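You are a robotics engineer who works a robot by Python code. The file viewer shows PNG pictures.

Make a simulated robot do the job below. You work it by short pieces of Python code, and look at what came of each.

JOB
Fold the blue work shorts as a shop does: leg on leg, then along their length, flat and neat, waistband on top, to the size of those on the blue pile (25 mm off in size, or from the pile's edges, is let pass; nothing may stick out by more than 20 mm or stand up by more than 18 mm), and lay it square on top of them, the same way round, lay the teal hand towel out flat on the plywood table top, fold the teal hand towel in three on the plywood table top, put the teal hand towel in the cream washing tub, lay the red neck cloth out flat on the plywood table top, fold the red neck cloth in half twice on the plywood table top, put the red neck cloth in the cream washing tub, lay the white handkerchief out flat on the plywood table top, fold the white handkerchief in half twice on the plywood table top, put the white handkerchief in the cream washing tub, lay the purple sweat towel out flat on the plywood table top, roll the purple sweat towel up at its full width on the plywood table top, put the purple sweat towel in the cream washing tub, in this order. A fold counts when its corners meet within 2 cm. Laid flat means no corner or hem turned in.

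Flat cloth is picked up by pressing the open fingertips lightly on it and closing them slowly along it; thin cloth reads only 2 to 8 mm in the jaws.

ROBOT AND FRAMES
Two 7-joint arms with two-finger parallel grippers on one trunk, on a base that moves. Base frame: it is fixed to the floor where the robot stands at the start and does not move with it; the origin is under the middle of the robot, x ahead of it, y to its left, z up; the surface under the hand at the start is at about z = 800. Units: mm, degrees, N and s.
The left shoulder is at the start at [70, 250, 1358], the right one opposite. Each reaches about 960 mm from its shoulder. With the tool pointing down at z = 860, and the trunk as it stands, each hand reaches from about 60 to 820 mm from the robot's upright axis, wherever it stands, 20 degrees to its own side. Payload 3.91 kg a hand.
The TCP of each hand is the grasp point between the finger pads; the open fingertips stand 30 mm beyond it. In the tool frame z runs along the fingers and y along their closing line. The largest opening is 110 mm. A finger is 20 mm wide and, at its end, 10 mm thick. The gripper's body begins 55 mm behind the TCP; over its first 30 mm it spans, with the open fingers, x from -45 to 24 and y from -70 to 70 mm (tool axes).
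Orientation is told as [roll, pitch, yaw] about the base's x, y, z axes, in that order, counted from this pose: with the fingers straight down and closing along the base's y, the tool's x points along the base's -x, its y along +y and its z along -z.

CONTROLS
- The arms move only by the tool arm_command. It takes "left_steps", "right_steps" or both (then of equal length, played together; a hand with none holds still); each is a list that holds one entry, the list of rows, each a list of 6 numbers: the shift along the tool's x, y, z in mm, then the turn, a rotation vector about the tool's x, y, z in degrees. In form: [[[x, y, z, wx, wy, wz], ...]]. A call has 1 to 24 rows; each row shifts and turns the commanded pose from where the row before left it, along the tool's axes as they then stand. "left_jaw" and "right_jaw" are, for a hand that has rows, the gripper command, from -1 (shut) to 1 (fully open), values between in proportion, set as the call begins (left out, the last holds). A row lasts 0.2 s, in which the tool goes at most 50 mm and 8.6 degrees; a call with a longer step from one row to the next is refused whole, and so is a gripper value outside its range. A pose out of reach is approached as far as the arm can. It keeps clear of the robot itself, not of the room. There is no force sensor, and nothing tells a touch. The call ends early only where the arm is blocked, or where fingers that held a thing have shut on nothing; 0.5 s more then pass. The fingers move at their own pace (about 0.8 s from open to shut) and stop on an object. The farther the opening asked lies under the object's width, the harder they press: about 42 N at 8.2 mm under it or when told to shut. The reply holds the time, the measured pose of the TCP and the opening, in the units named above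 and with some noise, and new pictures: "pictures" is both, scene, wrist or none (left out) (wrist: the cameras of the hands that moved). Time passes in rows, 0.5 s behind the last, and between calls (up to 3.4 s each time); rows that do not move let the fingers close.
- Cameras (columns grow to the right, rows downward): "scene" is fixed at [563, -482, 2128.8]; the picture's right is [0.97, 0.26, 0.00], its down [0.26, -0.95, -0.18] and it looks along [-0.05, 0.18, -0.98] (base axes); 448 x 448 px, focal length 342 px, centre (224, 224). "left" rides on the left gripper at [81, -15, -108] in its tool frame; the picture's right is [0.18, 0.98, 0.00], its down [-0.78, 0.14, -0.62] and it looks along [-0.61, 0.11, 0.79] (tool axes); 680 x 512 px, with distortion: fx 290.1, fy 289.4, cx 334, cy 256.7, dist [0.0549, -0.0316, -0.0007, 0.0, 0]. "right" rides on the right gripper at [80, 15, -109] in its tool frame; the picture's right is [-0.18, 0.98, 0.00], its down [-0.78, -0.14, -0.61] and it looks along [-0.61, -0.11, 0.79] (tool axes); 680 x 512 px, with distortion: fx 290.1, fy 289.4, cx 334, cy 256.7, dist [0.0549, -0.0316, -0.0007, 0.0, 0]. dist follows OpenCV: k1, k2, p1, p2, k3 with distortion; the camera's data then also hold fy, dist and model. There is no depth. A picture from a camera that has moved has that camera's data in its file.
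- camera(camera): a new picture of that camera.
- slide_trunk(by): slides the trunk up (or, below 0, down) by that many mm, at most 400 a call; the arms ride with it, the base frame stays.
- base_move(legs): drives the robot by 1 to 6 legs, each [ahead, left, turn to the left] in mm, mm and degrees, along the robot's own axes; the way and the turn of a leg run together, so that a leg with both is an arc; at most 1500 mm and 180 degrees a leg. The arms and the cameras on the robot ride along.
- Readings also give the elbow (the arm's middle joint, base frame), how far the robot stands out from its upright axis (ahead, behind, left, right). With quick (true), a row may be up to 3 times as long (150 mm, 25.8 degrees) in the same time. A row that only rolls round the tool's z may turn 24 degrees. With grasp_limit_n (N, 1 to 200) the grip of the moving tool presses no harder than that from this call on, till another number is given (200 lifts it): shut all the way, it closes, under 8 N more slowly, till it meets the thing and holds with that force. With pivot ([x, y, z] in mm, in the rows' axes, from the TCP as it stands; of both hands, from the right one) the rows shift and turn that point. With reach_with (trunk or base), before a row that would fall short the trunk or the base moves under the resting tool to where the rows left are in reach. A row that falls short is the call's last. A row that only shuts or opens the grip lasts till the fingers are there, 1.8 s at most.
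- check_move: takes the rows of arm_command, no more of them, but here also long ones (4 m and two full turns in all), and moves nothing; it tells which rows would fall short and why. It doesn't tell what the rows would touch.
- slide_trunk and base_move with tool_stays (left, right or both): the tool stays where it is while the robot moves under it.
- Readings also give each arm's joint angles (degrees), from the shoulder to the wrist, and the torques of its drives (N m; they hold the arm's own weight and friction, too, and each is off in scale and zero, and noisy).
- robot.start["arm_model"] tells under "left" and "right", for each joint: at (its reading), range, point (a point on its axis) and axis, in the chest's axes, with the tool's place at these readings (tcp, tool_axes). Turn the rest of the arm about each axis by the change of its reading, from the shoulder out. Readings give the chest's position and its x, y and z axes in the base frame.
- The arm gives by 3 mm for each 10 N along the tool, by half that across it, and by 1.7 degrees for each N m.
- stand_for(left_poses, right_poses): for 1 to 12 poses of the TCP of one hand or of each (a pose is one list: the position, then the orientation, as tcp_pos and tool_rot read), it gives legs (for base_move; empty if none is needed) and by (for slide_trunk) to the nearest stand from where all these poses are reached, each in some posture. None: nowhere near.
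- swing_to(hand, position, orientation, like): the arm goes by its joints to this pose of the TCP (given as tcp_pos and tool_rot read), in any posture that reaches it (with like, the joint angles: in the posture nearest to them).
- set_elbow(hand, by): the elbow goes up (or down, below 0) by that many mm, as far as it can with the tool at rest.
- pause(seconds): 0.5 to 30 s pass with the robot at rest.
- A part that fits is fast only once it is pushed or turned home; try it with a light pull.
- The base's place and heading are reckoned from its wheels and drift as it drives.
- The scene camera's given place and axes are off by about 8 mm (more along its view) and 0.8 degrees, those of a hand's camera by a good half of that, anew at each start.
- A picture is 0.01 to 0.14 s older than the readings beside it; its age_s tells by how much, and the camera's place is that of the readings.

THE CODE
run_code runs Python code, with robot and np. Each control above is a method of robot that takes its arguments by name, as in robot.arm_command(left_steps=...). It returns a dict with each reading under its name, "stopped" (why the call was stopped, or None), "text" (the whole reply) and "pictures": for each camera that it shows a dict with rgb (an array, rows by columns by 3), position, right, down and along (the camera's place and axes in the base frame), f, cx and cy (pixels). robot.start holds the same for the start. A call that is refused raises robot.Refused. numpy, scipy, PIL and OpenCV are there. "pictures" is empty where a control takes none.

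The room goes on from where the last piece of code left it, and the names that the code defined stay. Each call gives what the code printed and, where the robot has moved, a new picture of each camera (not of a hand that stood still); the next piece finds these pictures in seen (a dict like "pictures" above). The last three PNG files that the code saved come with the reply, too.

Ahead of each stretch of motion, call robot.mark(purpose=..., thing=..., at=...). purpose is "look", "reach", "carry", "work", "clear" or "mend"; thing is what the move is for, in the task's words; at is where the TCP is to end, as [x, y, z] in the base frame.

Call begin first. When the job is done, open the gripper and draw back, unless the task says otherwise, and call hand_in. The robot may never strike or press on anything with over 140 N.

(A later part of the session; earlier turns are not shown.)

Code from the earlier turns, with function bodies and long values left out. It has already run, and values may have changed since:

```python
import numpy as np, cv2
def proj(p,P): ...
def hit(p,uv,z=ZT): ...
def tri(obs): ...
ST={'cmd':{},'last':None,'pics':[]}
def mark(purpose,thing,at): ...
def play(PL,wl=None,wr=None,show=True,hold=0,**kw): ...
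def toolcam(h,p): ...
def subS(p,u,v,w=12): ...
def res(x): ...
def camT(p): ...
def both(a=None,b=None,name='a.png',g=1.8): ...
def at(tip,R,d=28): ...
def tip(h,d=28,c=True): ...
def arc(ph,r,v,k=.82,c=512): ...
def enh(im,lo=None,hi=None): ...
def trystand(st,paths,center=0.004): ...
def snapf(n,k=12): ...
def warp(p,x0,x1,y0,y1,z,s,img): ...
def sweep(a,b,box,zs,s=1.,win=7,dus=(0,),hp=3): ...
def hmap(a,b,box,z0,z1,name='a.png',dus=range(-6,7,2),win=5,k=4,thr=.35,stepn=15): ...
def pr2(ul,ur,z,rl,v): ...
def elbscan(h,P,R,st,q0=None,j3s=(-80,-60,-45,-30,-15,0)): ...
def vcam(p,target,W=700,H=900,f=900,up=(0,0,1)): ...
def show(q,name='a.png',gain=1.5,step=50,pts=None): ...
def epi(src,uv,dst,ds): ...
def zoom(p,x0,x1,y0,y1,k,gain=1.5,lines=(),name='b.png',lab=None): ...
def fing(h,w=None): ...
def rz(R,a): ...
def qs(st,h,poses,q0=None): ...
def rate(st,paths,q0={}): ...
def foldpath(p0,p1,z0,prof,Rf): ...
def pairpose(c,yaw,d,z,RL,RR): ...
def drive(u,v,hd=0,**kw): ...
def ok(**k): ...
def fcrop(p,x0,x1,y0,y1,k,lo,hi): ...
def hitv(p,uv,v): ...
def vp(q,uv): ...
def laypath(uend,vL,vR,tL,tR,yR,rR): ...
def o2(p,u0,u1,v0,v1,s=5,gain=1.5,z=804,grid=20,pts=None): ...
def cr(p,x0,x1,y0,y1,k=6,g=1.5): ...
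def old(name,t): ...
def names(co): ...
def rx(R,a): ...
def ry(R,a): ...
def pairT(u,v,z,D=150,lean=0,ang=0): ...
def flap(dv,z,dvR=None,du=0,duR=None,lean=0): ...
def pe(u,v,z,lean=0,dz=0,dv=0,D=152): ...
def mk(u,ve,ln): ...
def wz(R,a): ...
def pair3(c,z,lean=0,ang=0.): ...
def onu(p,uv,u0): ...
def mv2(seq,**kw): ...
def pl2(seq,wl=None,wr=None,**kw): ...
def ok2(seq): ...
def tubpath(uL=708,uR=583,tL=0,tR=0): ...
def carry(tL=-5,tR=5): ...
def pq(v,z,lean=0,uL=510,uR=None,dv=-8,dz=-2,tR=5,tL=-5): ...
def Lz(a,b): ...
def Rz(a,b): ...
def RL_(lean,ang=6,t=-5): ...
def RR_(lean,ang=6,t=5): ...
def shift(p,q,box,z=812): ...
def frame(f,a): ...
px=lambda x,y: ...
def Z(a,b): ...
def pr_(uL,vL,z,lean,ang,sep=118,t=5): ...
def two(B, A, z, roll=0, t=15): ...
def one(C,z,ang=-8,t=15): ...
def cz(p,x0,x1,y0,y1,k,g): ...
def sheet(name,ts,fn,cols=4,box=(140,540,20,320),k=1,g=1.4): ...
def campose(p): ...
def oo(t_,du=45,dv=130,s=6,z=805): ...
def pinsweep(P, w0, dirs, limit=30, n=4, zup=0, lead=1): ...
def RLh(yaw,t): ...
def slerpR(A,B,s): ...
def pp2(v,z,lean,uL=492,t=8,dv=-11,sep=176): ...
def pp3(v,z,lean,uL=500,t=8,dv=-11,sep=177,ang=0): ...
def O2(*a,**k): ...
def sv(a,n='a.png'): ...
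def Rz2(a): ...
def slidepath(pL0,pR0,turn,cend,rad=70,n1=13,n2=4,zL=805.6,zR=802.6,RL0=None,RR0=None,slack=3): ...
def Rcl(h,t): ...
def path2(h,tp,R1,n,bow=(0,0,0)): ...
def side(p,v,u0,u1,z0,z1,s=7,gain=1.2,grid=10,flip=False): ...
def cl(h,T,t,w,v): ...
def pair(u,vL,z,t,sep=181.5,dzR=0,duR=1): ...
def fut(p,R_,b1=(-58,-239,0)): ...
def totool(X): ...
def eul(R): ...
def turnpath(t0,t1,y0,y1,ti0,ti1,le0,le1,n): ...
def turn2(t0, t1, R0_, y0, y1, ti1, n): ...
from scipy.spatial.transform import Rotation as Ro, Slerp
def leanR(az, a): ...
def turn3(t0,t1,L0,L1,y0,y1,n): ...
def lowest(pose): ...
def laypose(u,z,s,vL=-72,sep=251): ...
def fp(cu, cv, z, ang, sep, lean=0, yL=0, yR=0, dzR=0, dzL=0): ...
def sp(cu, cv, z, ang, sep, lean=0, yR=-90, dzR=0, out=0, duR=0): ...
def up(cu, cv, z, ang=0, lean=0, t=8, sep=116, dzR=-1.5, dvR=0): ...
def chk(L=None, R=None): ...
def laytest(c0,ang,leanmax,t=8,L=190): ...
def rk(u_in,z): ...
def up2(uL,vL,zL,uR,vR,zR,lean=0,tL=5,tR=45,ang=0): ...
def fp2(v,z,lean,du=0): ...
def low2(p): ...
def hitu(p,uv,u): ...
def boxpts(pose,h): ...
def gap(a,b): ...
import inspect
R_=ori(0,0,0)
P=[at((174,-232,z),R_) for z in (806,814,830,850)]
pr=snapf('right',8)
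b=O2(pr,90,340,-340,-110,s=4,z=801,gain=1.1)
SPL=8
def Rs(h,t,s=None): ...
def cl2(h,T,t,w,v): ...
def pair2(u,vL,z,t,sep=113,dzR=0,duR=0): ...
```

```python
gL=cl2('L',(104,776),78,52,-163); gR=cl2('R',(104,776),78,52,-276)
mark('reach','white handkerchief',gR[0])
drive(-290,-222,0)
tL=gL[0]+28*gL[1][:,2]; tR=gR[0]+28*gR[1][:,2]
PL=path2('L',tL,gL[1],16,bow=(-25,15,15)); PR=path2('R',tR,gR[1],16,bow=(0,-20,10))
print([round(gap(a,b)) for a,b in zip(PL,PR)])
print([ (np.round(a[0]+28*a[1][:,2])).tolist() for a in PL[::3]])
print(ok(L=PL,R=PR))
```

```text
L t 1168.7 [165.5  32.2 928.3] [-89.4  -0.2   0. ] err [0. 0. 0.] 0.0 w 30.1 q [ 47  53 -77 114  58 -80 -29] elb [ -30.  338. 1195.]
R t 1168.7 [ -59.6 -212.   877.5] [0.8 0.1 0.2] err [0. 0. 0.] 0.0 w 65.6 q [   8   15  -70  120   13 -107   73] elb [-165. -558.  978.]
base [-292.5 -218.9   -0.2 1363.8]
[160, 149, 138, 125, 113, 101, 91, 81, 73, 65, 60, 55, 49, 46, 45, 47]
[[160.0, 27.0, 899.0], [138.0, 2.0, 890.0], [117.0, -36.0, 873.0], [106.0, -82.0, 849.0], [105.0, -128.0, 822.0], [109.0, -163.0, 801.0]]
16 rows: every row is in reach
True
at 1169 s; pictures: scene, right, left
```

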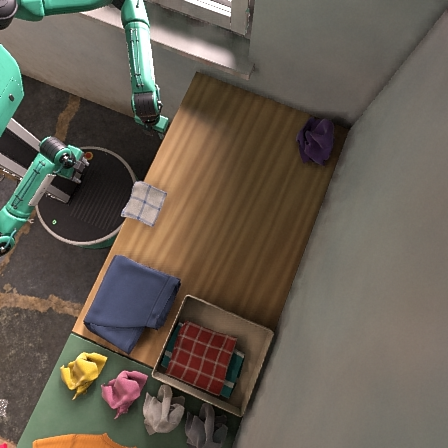

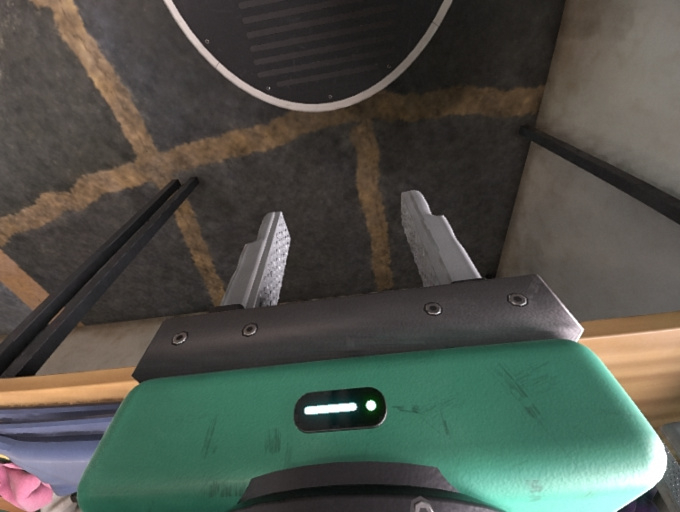

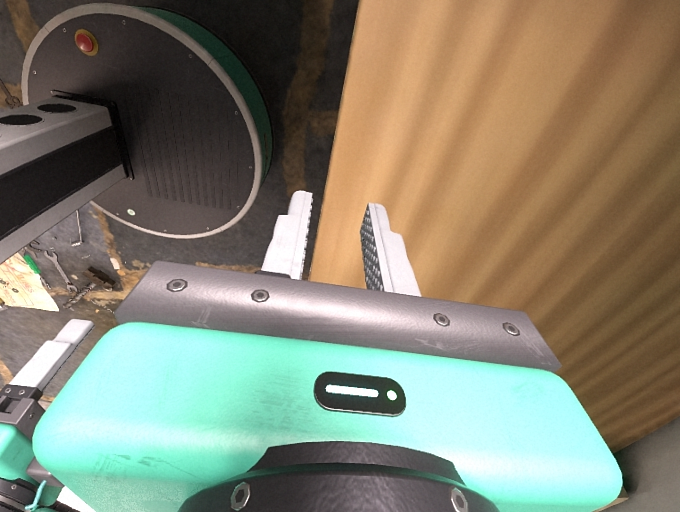

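```python
if ok(L=PL,R=PR): play({'L':PL,'R':PR},wl=52,wr=52)
pl=snapf('left',8); pr=snapf('right',8)
def view(p,tg,W=900,H=700,f=1500,gain=1.0,name='a.png',pts=None):
    q=vcam(p,np.array(tg,float),W,H,f,np.array([0,0,1.])); show(q,name,gain=gain,pts=pts); return q
qL=view(pl,(150,-200,795),f=900,name='/tmp/a.png'); qR=view(pr,(150,-260,795),f=900,name='/tmp/b.png')
```

```text
16 rows: every row is in reach
L t 1173.0 [  83.  -158.9  807.7] [-90.    8.1  77.8] err [0.7 0.2 0.5] 0.2 w 51.8 q [ 16  28 -94  94 -68 -76  23] elb [-122.  198. 1015.]
R t 1173.0 [  82.6 -280.   807.2] [ 90.7   7.2 -77.9] err [ 0.3 -0.1  0. ] 0.2 w 52.5 q [  36   21 -122   94  -51  -93   34] elb [ -12. -602. 1050.]
at 1173 s; pictures: scene, right, left, a.png, b.png
```

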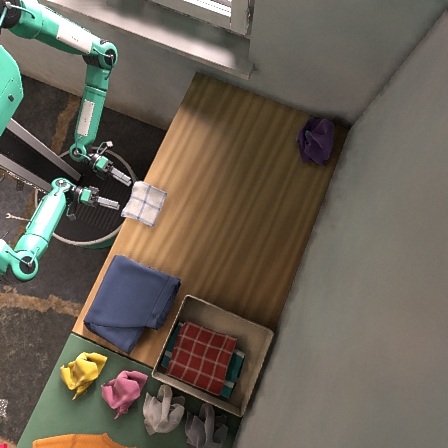

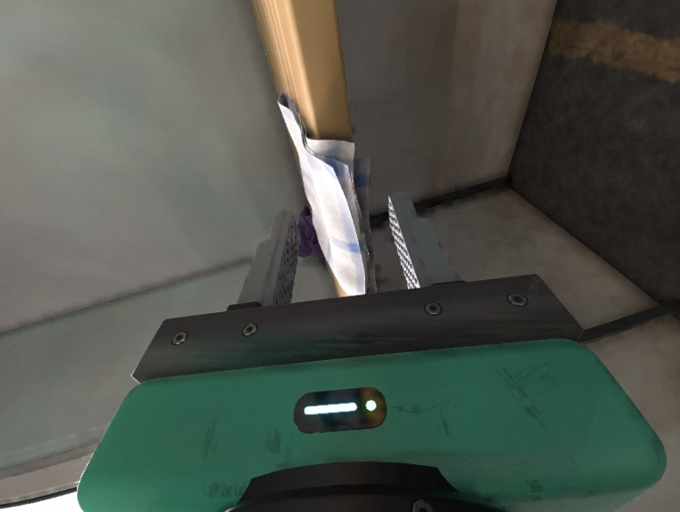

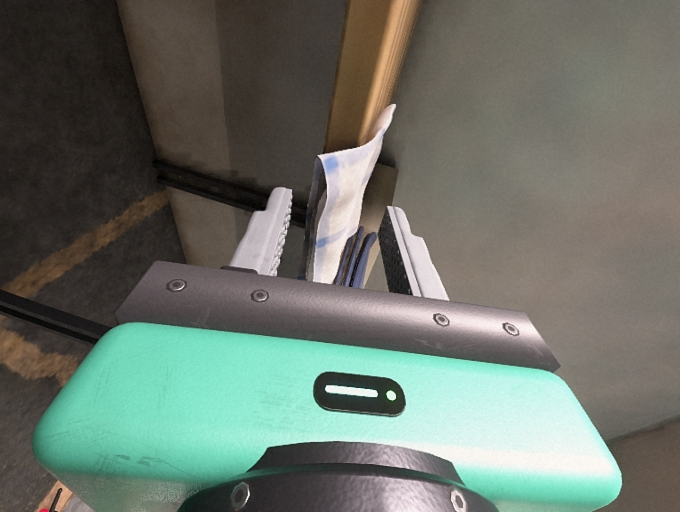

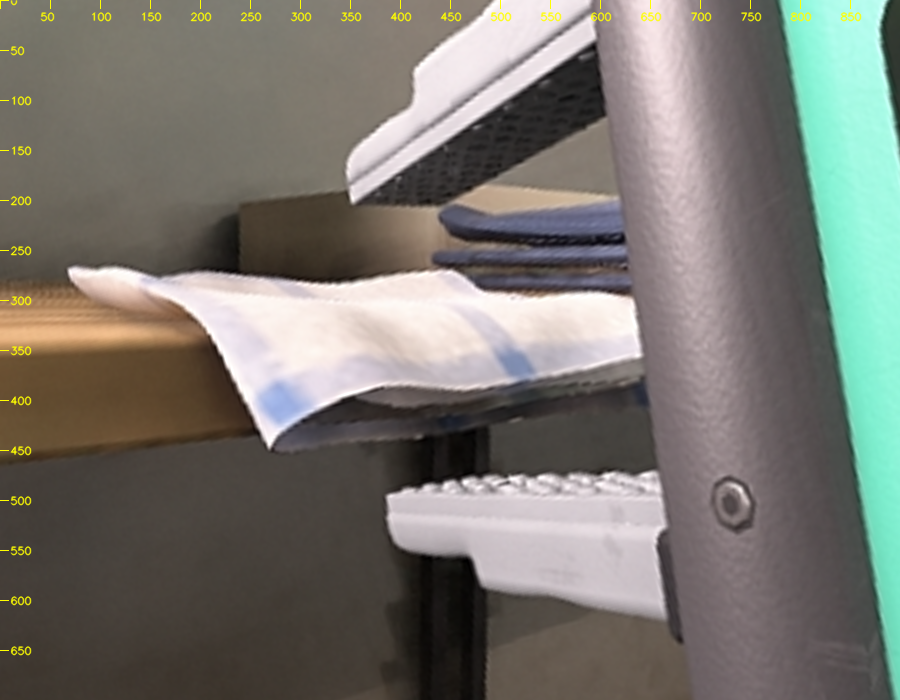

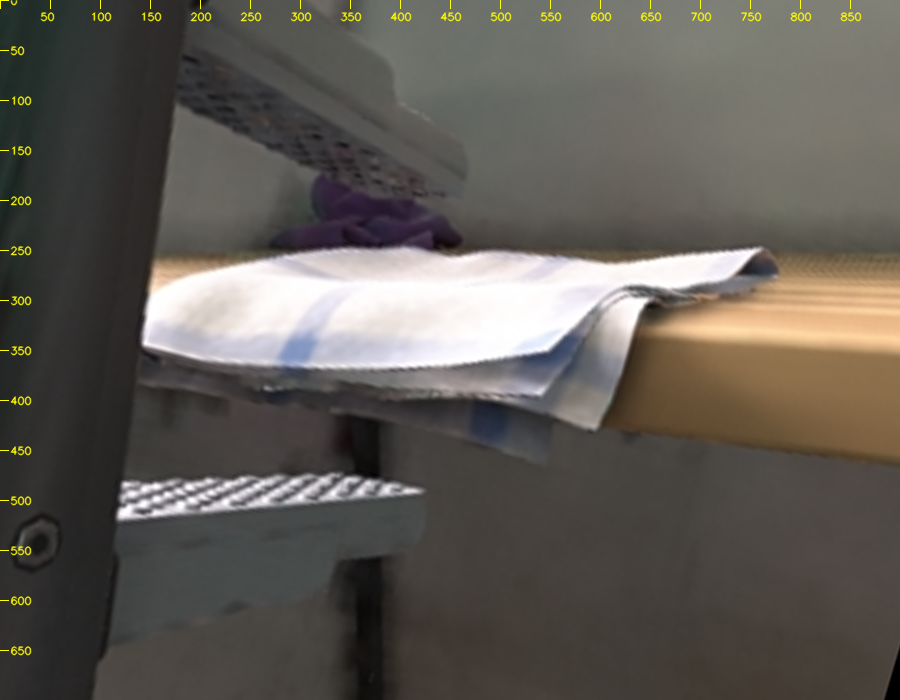

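```python
def ray(q,uv):
    X=hit(q,uv,0.) ; 
    return q['position'],None
print(qR.keys())
def vray(q,uv):
    d=np.array(q['along'])+np.array(q['right'])*(uv[0]-q['cx'])/q['f']+np.array(q['down'])*(uv[1]-q['cy'])/q['f']
    return np.array(q['position']),d/np.linalg.norm(d)
def hitv(q,uv,v):
    o,d=vray(q,uv);return (o+d*(v-o[1])/d[1]).round(1)
def hitU(q,uv,u):
    o,d=vray(q,uv);return (o+d*(u-o[0])/d[0]).round(1)
print('cam',qR['position'],qL['position'])
for n,uv,v in (('B',(545,463),-290),('D',(597,430),-304),('C',(543,395),-296),('A',(547,352),-297)):
    print(n,hitv(qR,uv,v),hitv(qR,uv,v+4),hitv(qR,uv,v-4))
print('K',hitv(qL,(272,450),-147),hitv(qL,(272,450),-152))
print('edge R bottom',hitU(qR,(650,435),159),hitU(qR,(890,463),159),'top',hitU(qR,(650,330),159),hitU(qR,(890,345),159))
print('edge L bottom',hitU(qL,(10,460),159),hitU(qL,(250,436),159),'top',hitU(qL,(10,350),159),hitU(qL,(200,335),159))
# mid stripe seen by both
print(tri([(qL,(520,378)),(qR,(293,364))]))
ps=snapf('scene',10)
a=O2(ps,40,320,-380,-60,s=3,gain=1.0,grid=20,z=803)
```

```text
dict_keys(['rgb', 'position', 'right', 'down', 'along', 'f', 'cx', 'cy'])
cam [ -18.7 -376.6  818.9] [-19.4 -62.3 814.2]
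B [ 140.8 -290.   774.6] [ 148.2 -286.   772.5] [ 133.5 -294.   776.6]
D [ 135.5 -304.   784. ] [ 144.  -300.   782.1] [ 127.  -308.   785.9]
C [ 128.7 -296.   790.9] [ 136.  -292.   789.5] [ 121.4 -300.   792.3]
A [ 128.2 -297.   799.2] [ 135.6 -293.   798.2] [ 120.8 -301.   800.2]
K [ 141.5 -147.   778.4] [ 151.  -152.   776.2]
edge R bottom [ 159.  -305.2  779.1] [ 159.  -351.3  779.5] top [ 159.  -304.5  801.3] [ 159.  -350.2  801. ]
edge L bottom [ 159.  -102.5  779.4] [ 159.  -151.   778.2] top [ 159.  -103.4  799.7] [ 159.  -140.   800.9]
Traceback (most recent call last):
  File "code560", line 2, in ray
    X=hit(q,uv,0.) ;
  File "code560", line 2, in ray
    X=hit(q,uv,0.) ;
  File "code560", line 2, in ray
    X=hit(q,uv,0.) ;
RecursionError: maximum recursion depth exceeded
at 1173 s; pictures: none, as the robot has not moved
```

```python
import dis,types,linecache,gc
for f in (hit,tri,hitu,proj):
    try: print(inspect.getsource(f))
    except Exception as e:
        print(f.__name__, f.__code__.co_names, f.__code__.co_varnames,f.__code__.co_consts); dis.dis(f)
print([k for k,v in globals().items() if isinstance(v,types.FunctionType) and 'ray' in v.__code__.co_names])
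print([ (o.__code__.co_filename) for o in gc.get_objects() if isinstance(o,types.FunctionType) and o.__name__ in('ray','hitv','vray','view')])
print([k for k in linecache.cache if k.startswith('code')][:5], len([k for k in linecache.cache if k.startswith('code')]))
```

```text
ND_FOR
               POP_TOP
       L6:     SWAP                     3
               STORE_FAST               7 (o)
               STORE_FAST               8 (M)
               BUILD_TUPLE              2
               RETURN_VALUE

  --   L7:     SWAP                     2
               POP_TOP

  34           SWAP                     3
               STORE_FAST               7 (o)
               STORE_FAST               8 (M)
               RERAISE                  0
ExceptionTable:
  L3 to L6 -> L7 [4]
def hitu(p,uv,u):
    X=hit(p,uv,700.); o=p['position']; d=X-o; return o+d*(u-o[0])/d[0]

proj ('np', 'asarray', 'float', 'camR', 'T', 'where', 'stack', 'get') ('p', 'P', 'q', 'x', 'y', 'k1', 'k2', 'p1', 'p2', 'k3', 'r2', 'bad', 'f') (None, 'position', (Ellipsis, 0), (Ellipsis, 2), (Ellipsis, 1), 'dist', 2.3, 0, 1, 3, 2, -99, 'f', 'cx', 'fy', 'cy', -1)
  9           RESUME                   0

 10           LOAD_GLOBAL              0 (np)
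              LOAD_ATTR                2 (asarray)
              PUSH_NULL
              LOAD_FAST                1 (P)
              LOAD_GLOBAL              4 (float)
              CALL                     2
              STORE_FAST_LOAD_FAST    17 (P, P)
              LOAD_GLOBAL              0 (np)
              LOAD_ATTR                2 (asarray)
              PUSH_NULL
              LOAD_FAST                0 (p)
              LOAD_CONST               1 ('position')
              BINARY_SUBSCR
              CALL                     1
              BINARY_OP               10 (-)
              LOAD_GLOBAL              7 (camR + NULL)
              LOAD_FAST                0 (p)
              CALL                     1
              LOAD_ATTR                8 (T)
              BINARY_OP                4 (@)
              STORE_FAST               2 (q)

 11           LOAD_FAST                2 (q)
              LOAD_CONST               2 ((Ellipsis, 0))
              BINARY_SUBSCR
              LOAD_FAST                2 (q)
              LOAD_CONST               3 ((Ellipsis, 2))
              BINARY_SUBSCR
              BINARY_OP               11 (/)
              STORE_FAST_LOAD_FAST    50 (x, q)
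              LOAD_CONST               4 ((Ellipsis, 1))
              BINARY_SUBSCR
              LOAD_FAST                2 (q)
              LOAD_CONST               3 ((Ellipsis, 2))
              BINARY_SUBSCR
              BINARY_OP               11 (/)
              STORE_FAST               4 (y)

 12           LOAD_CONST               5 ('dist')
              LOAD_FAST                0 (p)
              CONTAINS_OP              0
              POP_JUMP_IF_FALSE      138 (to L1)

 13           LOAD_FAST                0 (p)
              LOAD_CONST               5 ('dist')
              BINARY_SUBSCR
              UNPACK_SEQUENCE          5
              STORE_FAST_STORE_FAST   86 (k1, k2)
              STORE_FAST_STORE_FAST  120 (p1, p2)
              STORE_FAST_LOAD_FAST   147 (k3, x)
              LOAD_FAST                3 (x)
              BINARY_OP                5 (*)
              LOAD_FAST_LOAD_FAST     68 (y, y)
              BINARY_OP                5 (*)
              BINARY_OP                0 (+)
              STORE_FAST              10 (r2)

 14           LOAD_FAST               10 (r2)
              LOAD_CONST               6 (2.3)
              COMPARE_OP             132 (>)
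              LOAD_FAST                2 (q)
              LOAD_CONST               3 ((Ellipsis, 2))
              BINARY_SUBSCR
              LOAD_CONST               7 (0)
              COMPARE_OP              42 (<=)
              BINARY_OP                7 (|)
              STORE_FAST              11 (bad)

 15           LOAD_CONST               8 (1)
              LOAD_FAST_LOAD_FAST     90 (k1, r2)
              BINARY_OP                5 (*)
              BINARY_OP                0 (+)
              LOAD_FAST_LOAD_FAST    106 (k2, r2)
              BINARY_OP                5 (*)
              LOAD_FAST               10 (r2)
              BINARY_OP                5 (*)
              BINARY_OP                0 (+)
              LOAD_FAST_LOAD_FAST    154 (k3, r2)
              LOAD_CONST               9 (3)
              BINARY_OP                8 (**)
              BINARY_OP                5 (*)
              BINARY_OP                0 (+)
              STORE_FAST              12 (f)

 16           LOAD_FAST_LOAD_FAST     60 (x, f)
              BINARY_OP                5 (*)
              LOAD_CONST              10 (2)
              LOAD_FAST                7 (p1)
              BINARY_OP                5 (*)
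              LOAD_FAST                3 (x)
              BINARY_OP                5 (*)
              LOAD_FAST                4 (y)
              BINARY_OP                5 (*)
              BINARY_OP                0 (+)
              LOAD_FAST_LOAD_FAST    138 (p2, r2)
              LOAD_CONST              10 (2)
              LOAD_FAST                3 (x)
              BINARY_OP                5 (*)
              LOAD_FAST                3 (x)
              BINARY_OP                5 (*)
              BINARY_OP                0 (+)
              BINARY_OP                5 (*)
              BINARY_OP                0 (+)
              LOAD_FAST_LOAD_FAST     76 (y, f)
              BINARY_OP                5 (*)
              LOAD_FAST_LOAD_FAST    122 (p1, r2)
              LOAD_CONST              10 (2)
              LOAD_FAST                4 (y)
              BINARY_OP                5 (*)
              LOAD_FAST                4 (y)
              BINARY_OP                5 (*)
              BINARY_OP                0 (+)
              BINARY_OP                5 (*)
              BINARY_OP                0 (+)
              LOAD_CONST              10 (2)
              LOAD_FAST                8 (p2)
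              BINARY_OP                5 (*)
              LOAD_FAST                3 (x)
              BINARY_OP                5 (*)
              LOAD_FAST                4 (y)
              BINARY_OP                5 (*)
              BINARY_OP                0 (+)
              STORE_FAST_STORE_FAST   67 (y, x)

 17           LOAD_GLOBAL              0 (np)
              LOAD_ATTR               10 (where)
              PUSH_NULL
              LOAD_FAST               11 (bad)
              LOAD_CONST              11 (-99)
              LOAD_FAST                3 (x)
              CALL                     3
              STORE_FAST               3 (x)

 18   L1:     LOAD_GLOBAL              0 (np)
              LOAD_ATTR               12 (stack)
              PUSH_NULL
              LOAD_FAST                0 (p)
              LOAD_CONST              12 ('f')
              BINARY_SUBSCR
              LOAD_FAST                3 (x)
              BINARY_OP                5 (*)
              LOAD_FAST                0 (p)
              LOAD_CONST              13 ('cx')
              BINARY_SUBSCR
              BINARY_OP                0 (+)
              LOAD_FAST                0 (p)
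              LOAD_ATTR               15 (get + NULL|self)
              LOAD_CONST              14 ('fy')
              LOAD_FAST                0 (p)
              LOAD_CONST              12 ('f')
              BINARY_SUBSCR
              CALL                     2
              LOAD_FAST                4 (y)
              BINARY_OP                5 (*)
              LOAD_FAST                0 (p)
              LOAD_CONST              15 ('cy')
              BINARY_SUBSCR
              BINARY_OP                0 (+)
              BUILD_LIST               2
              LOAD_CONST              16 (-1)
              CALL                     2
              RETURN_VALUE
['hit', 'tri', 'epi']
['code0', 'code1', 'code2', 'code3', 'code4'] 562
at 1173 s; pictures: none, as the robot has not moved
```

```python
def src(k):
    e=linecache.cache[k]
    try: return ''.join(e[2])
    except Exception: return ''
import re
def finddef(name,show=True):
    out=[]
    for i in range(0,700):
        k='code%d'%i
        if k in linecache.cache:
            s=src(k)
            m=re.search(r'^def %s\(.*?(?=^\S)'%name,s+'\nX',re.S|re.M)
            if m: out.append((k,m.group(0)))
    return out
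for n in ('ray','hitv','view','vray','hit','tri','Rs','cl2','pair2','src'):
    for k,s in finddef(n): print(k,s)
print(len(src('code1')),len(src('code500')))
```

```text
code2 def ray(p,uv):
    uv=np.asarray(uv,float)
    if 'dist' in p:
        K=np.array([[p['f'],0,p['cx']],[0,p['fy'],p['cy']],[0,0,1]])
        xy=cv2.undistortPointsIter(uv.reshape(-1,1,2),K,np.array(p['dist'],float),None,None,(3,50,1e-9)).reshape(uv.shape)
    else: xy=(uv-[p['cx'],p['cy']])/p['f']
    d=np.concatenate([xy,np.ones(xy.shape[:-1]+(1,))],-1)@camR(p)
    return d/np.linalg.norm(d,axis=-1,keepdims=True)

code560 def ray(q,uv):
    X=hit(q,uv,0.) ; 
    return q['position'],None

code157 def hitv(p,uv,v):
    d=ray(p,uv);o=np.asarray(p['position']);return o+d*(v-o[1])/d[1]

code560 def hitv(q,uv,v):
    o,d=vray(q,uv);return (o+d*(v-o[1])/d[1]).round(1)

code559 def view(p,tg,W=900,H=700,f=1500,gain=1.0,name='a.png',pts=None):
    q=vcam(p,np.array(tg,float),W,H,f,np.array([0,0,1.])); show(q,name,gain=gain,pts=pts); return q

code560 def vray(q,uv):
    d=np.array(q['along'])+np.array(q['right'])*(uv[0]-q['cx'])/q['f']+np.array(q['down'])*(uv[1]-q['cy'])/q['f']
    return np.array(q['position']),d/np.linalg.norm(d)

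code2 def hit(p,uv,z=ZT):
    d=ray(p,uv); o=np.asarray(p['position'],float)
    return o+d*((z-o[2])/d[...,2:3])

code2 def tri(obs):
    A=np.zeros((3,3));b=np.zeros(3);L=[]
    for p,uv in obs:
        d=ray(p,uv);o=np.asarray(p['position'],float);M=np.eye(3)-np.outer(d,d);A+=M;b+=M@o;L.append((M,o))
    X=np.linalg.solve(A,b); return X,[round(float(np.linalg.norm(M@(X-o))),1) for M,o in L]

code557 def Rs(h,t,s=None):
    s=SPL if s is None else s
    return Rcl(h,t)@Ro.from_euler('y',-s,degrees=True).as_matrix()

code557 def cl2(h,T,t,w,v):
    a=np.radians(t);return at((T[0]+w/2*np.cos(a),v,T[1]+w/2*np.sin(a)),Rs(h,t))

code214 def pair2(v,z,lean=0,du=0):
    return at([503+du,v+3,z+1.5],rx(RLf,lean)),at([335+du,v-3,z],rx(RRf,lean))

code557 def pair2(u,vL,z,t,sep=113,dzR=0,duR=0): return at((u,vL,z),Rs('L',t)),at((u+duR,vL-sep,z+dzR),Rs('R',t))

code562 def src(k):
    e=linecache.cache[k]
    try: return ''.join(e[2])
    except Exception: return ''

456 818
at 1173 s; pictures: none, as the robot has not moved
```

```python
exec(finddef('ray')[0][1]); exec(finddef('hitv')[0][1])
alln=sorted({m for i in range(0,600) if 'code%d'%i in linecache.cache for m in re.findall(r'^def (\w+)\(',src('code%d'%i),re.M)})
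print(alln)
print(tri([(qL,(520,378)),(qR,(293,364))]))
ps=snapf('scene',10)
a=O2(ps,40,320,-380,-60,s=3,gain=1.0,grid=20,z=803)
for n in ('move','play','grip','check','note'):
    print(finddef(n)[-1][1])
```

```text
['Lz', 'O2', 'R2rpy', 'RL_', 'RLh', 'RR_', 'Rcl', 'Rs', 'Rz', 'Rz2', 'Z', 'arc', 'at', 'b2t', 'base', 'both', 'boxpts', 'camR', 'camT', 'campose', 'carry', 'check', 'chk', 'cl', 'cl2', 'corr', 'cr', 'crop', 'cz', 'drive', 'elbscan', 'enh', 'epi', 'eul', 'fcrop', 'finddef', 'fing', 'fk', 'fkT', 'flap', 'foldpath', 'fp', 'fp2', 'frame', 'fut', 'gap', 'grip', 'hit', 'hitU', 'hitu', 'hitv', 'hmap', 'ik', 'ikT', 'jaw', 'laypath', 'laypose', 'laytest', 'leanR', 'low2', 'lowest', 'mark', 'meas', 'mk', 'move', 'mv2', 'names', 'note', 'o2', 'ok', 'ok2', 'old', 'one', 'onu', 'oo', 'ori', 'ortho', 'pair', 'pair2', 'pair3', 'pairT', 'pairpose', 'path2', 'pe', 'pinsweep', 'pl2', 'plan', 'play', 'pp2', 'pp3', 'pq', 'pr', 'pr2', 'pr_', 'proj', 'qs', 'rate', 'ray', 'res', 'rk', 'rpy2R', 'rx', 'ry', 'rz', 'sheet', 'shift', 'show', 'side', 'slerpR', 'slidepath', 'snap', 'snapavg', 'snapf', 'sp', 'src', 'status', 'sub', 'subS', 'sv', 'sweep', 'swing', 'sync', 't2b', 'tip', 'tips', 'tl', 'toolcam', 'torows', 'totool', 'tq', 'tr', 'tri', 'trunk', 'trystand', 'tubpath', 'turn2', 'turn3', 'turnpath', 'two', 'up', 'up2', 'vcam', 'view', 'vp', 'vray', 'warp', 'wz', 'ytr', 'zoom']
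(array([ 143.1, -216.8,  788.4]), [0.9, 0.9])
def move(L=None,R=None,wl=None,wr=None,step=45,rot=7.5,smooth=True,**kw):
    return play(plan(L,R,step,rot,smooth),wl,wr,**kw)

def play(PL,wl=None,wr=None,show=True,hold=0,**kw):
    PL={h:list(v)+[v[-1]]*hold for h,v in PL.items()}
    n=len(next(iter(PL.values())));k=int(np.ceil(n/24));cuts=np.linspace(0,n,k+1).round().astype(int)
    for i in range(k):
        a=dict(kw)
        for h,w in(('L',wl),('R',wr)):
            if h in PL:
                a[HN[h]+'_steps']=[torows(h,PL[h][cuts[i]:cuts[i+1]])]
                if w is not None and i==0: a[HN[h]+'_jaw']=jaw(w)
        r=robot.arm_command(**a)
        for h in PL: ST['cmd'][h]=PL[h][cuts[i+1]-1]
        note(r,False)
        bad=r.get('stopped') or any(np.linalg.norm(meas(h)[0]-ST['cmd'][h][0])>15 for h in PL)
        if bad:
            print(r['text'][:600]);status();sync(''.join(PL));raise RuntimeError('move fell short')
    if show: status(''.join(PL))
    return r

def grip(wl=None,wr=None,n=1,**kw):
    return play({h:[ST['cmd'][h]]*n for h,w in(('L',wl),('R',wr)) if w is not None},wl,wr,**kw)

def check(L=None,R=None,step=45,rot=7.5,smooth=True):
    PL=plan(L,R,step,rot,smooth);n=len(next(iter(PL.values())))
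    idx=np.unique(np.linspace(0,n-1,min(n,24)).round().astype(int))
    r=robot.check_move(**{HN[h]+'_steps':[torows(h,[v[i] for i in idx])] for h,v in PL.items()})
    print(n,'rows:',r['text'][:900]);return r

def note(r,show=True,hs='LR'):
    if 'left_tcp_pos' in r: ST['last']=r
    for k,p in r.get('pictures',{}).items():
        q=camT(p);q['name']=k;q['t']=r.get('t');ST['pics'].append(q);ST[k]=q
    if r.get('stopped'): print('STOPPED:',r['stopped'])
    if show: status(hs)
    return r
at 1173 s; pictures: _o.png
```

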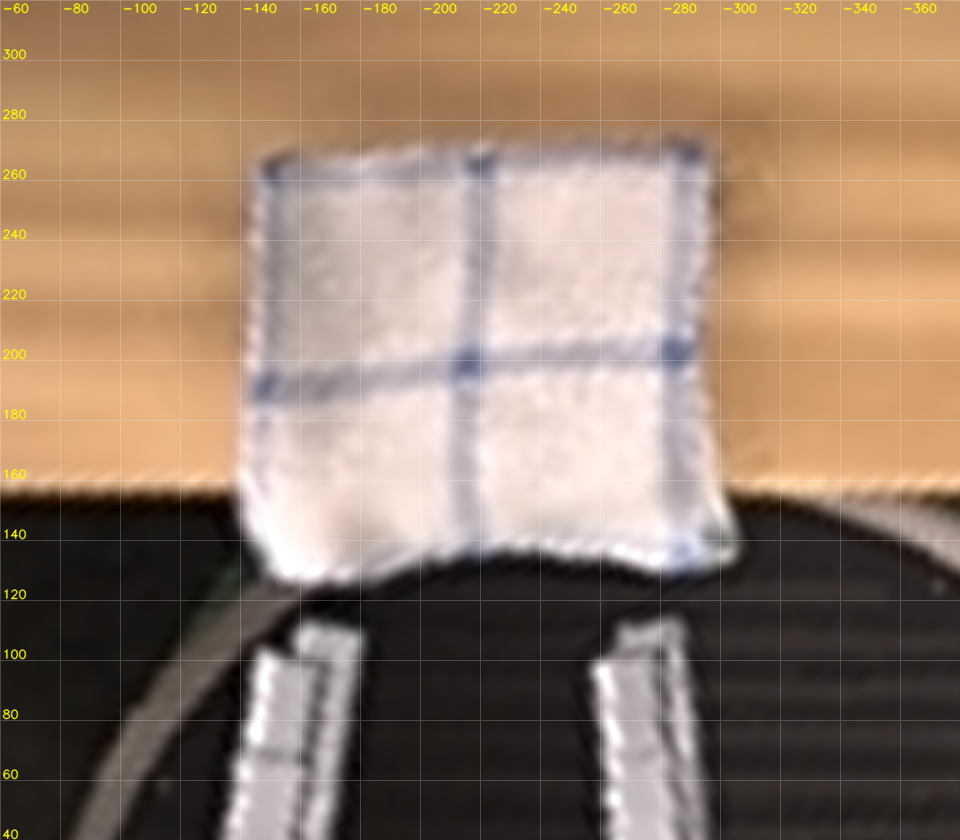

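```python
vL,vR=-161,-279
TLs=[(116,771),(130,768),(143,768),(152,770)]
TRs=[(116,769),(130,765),(143,765),(152,767)]
PL=[cl2('L',T,78,52,vL) for T in TLs];PR=[cl2('R',T,78,52,vR) for T in TRs]
mark('reach','white handkerchief',PR[-1][0])
if ok(L=PL,R=PR): play({'L':PL,'R':PR})
p1=snapf('left',6);p2=snapf('right',6)
sv(np.hstack([side(p1,vL+10,100,220,750,850),side(p2,vR-10,100,220,750,850)]),'a.png')
sv(np.hstack([cr(p1,240,440,130,300,4,1.0),cr(p2,250,450,130,300,4,1.3)]),'b.png')
```

```text
2 rows: every row is in reach
L t 1174.3 [ 130.7 -156.9  801.4] [-90.    8.1  77.8] err [0.4 0.2 0.2] 0.2 w 51.8 q [ 20  27 -93  91 -65 -72  25] elb [ -99.  193. 1019.]
R t 1174.3 [ 130.8 -283.1  798.4] [ 90.7   7.2 -77.9] err [ 0.5 -0.2  0.2] 0.2 w 52.5 q [  38   22 -119   90  -49  -87   36] elb [   1. -602. 1059.]
at 1174 s; pictures: scene, right, left, a.png, b.png
```

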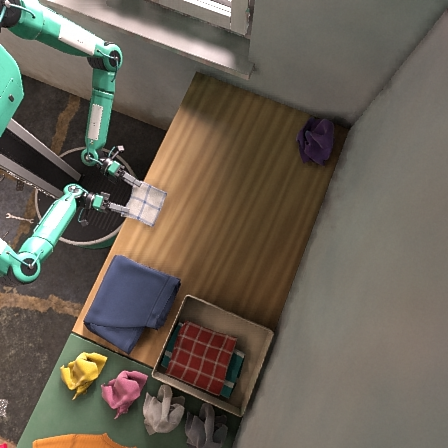

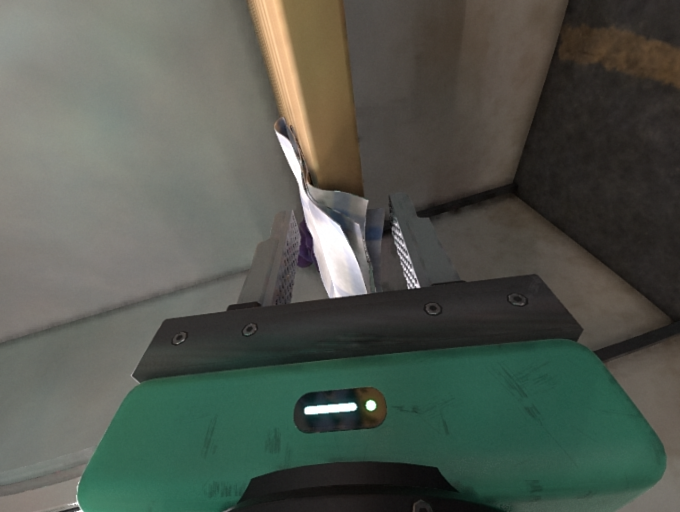

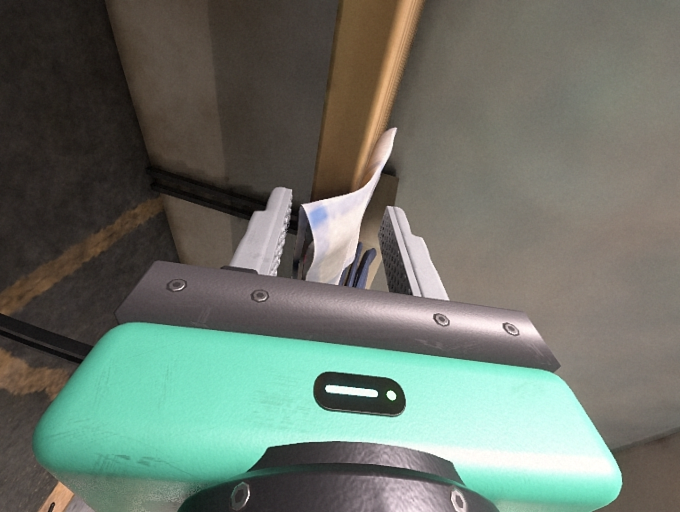

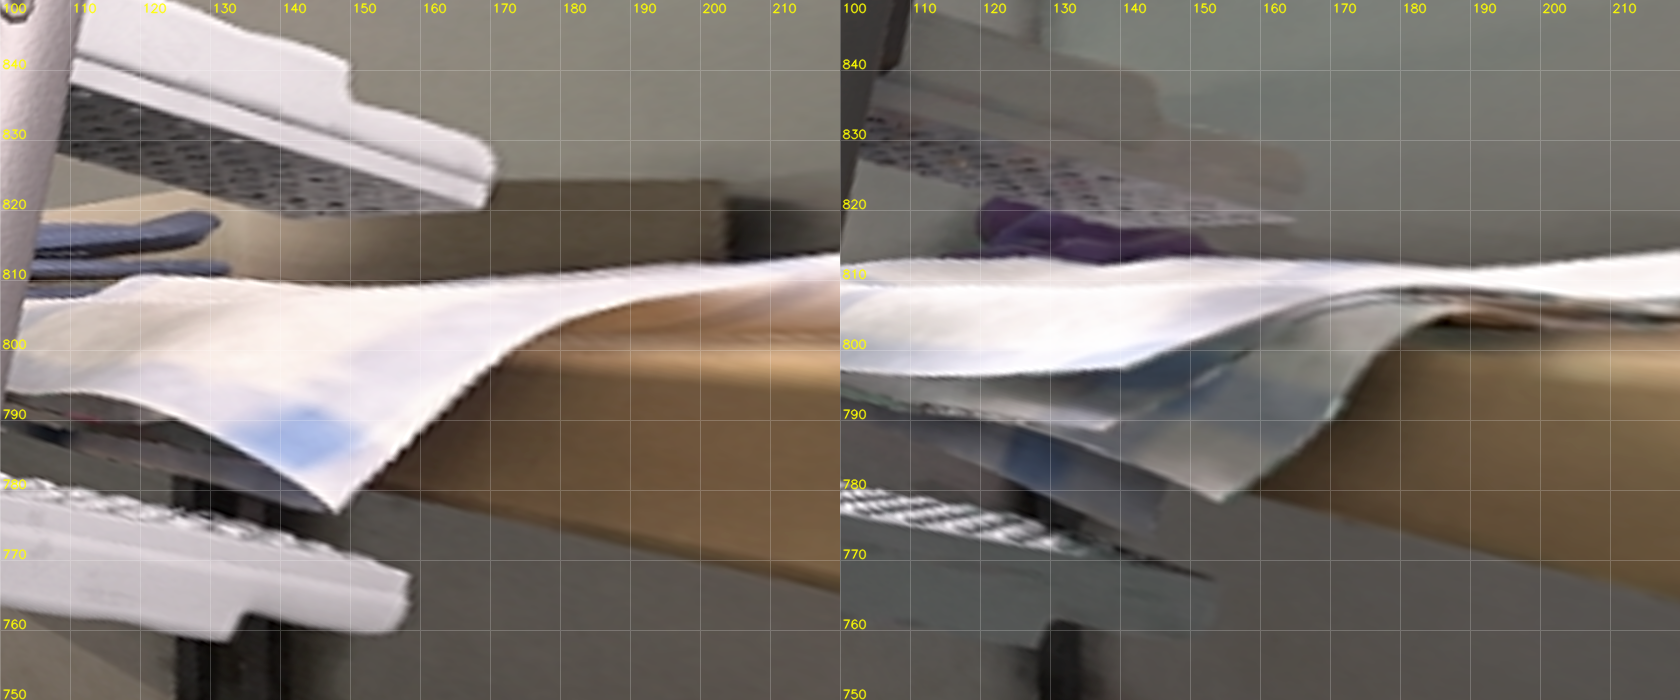

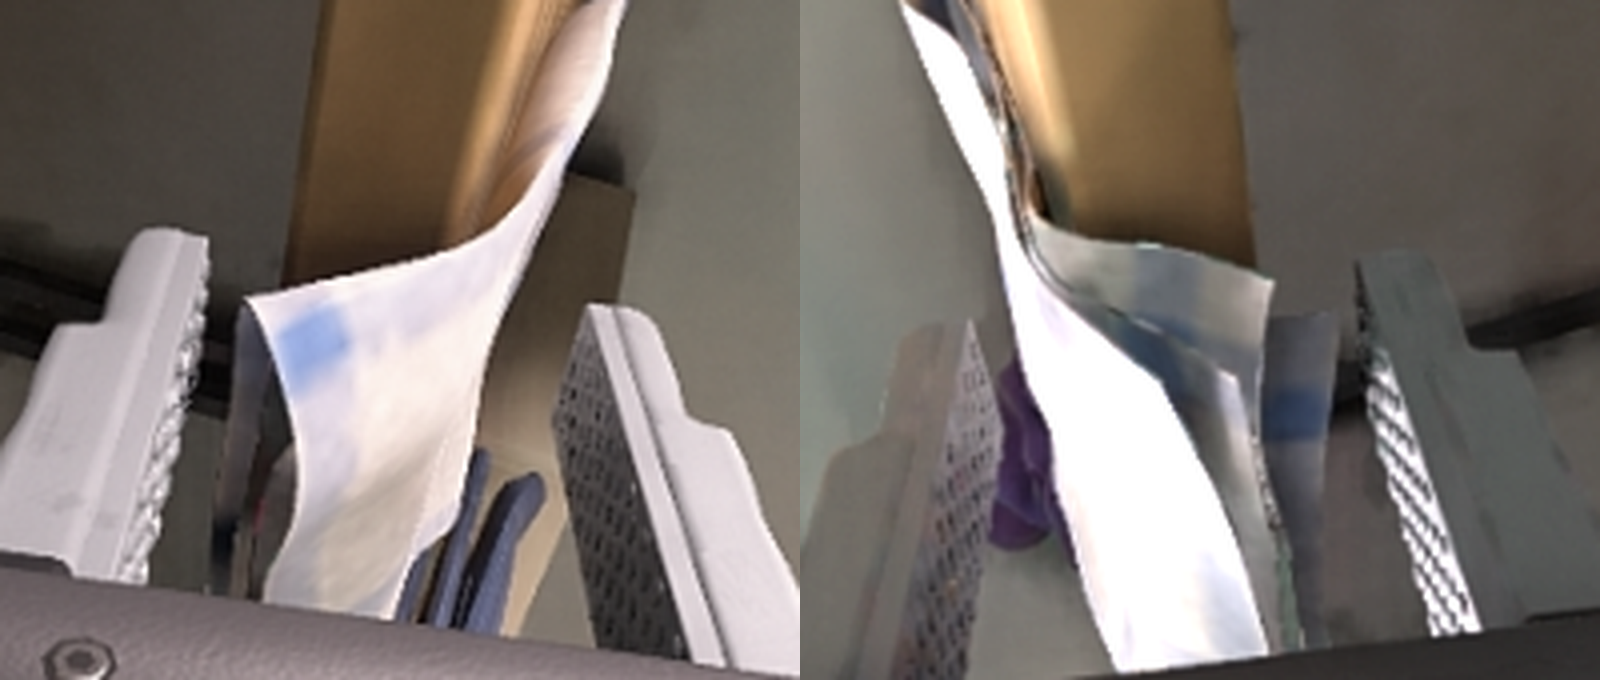

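```python
TLs=[(152,776),(149,783),(145,790),(143,797),(144,802),(149,802.5),(153,802.5)]
TRs=[(152,774),(150,781),(146,788),(144,795),(144,801),(149,801.5),(154,801.5)]
PL=[cl2('L',T,78,52,vL) for T in TLs];PR=[cl2('R',T,78,52,vR) for T in TRs]
if ok(L=PL,R=PR): play({'L':PL,'R':PR})
p1=snapf('left',6);p2=snapf('right',6)
sv(np.hstack([side(p1,vL+10,100,220,760,860),side(p2,vR-10,100,220,760,860)]),'a.png')
sv(np.hstack([cr(p1,240,440,130,300,4,1.0),cr(p2,250,450,130,300,4,1.1)]),'b.png')
```

```text
2 rows: every row is in reach
L t 1176.3 [ 131.4 -156.5  833.9] [-90.    8.1  77.8] err [0.2 0.6 0.2] 0.2 w 51.8 q [ 20  29 -91  97 -63 -72  20] elb [ -99.  206. 1026.]
R t 1176.3 [ 132.6 -282.5  833. ] [ 90.7   7.2 -77.9] err [0.3 0.4 0.3] 0.2 w 52.5 q [  40   23 -119   96  -48  -89   32] elb [  10. -615. 1072.]
at 1176 s; pictures: scene, right, left, a.png, b.png
```

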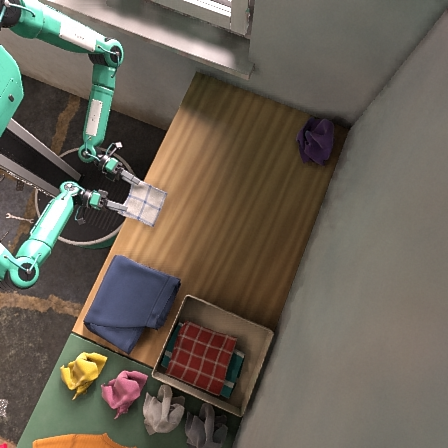

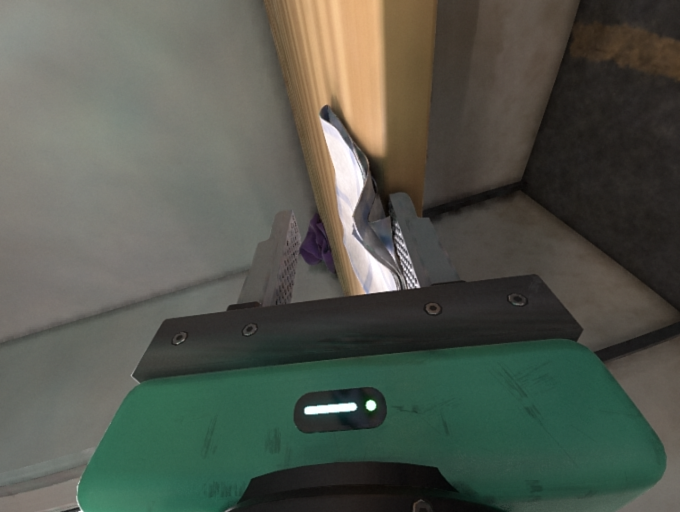

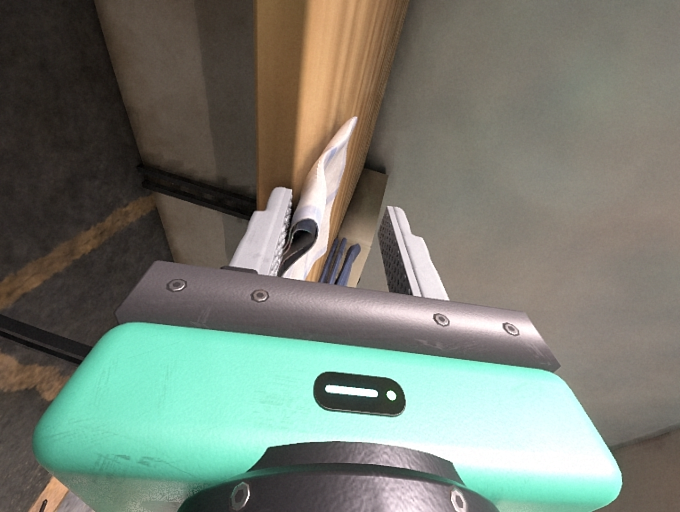

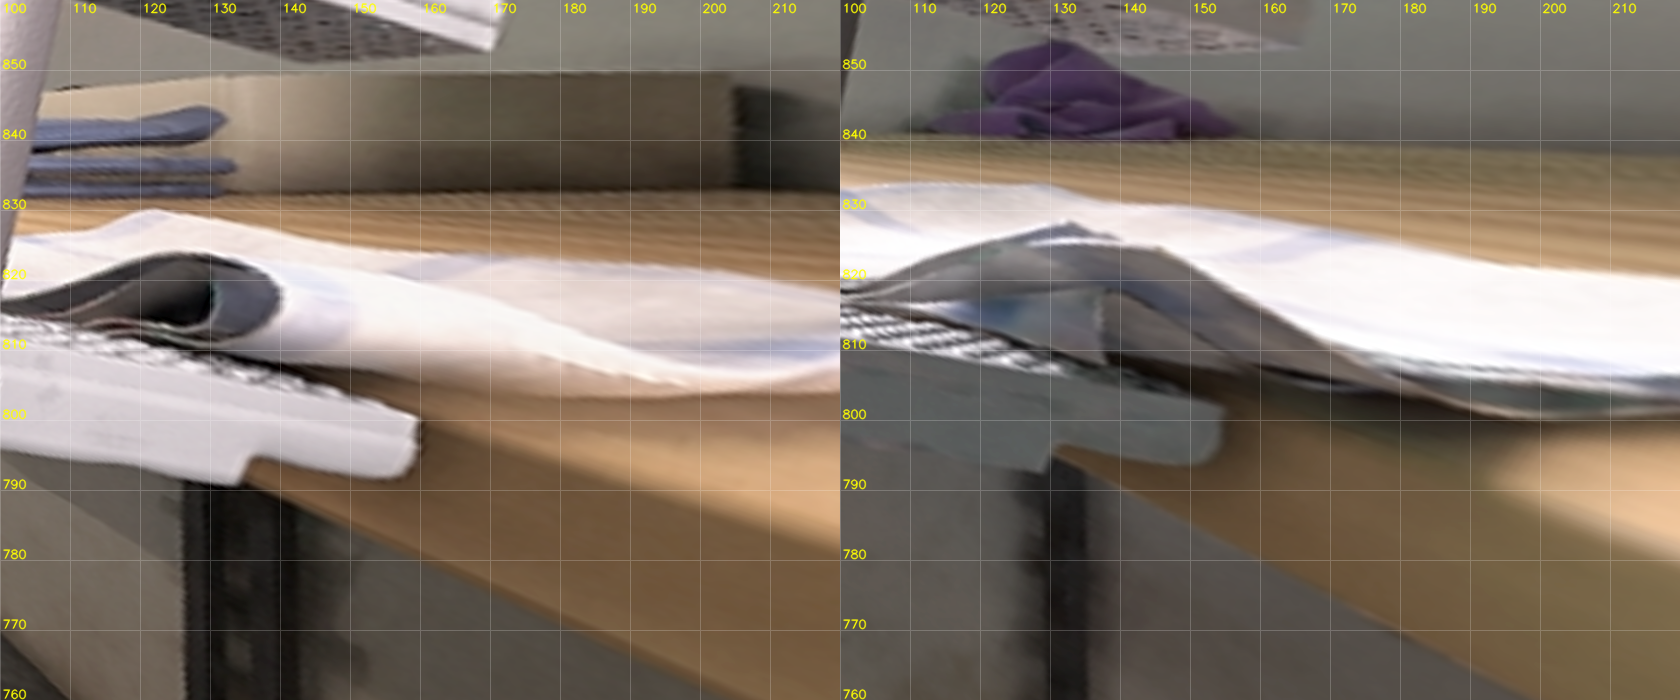

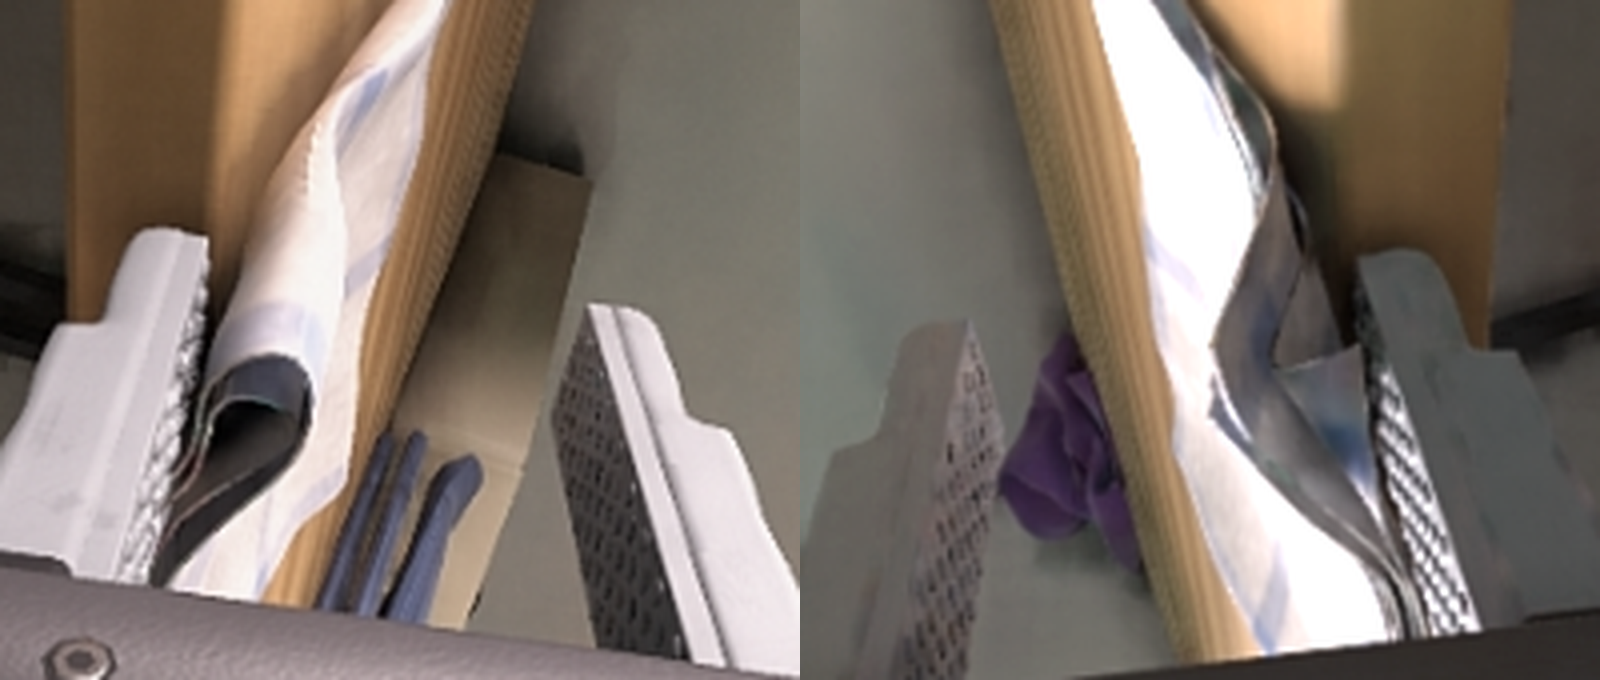

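```python
p2=snapf('right',16)
q2=view(p2,(140,-280,812),W=1100,H=700,f=2600,name='/tmp/a.png',gain=1.3)
ps=snapf('scene',12)
a=O2(ps,80,300,-340,-100,s=4,gain=0.9,grid=20,z=810)
```

```text
at 1176 s; pictures: a.png, _o.png
```

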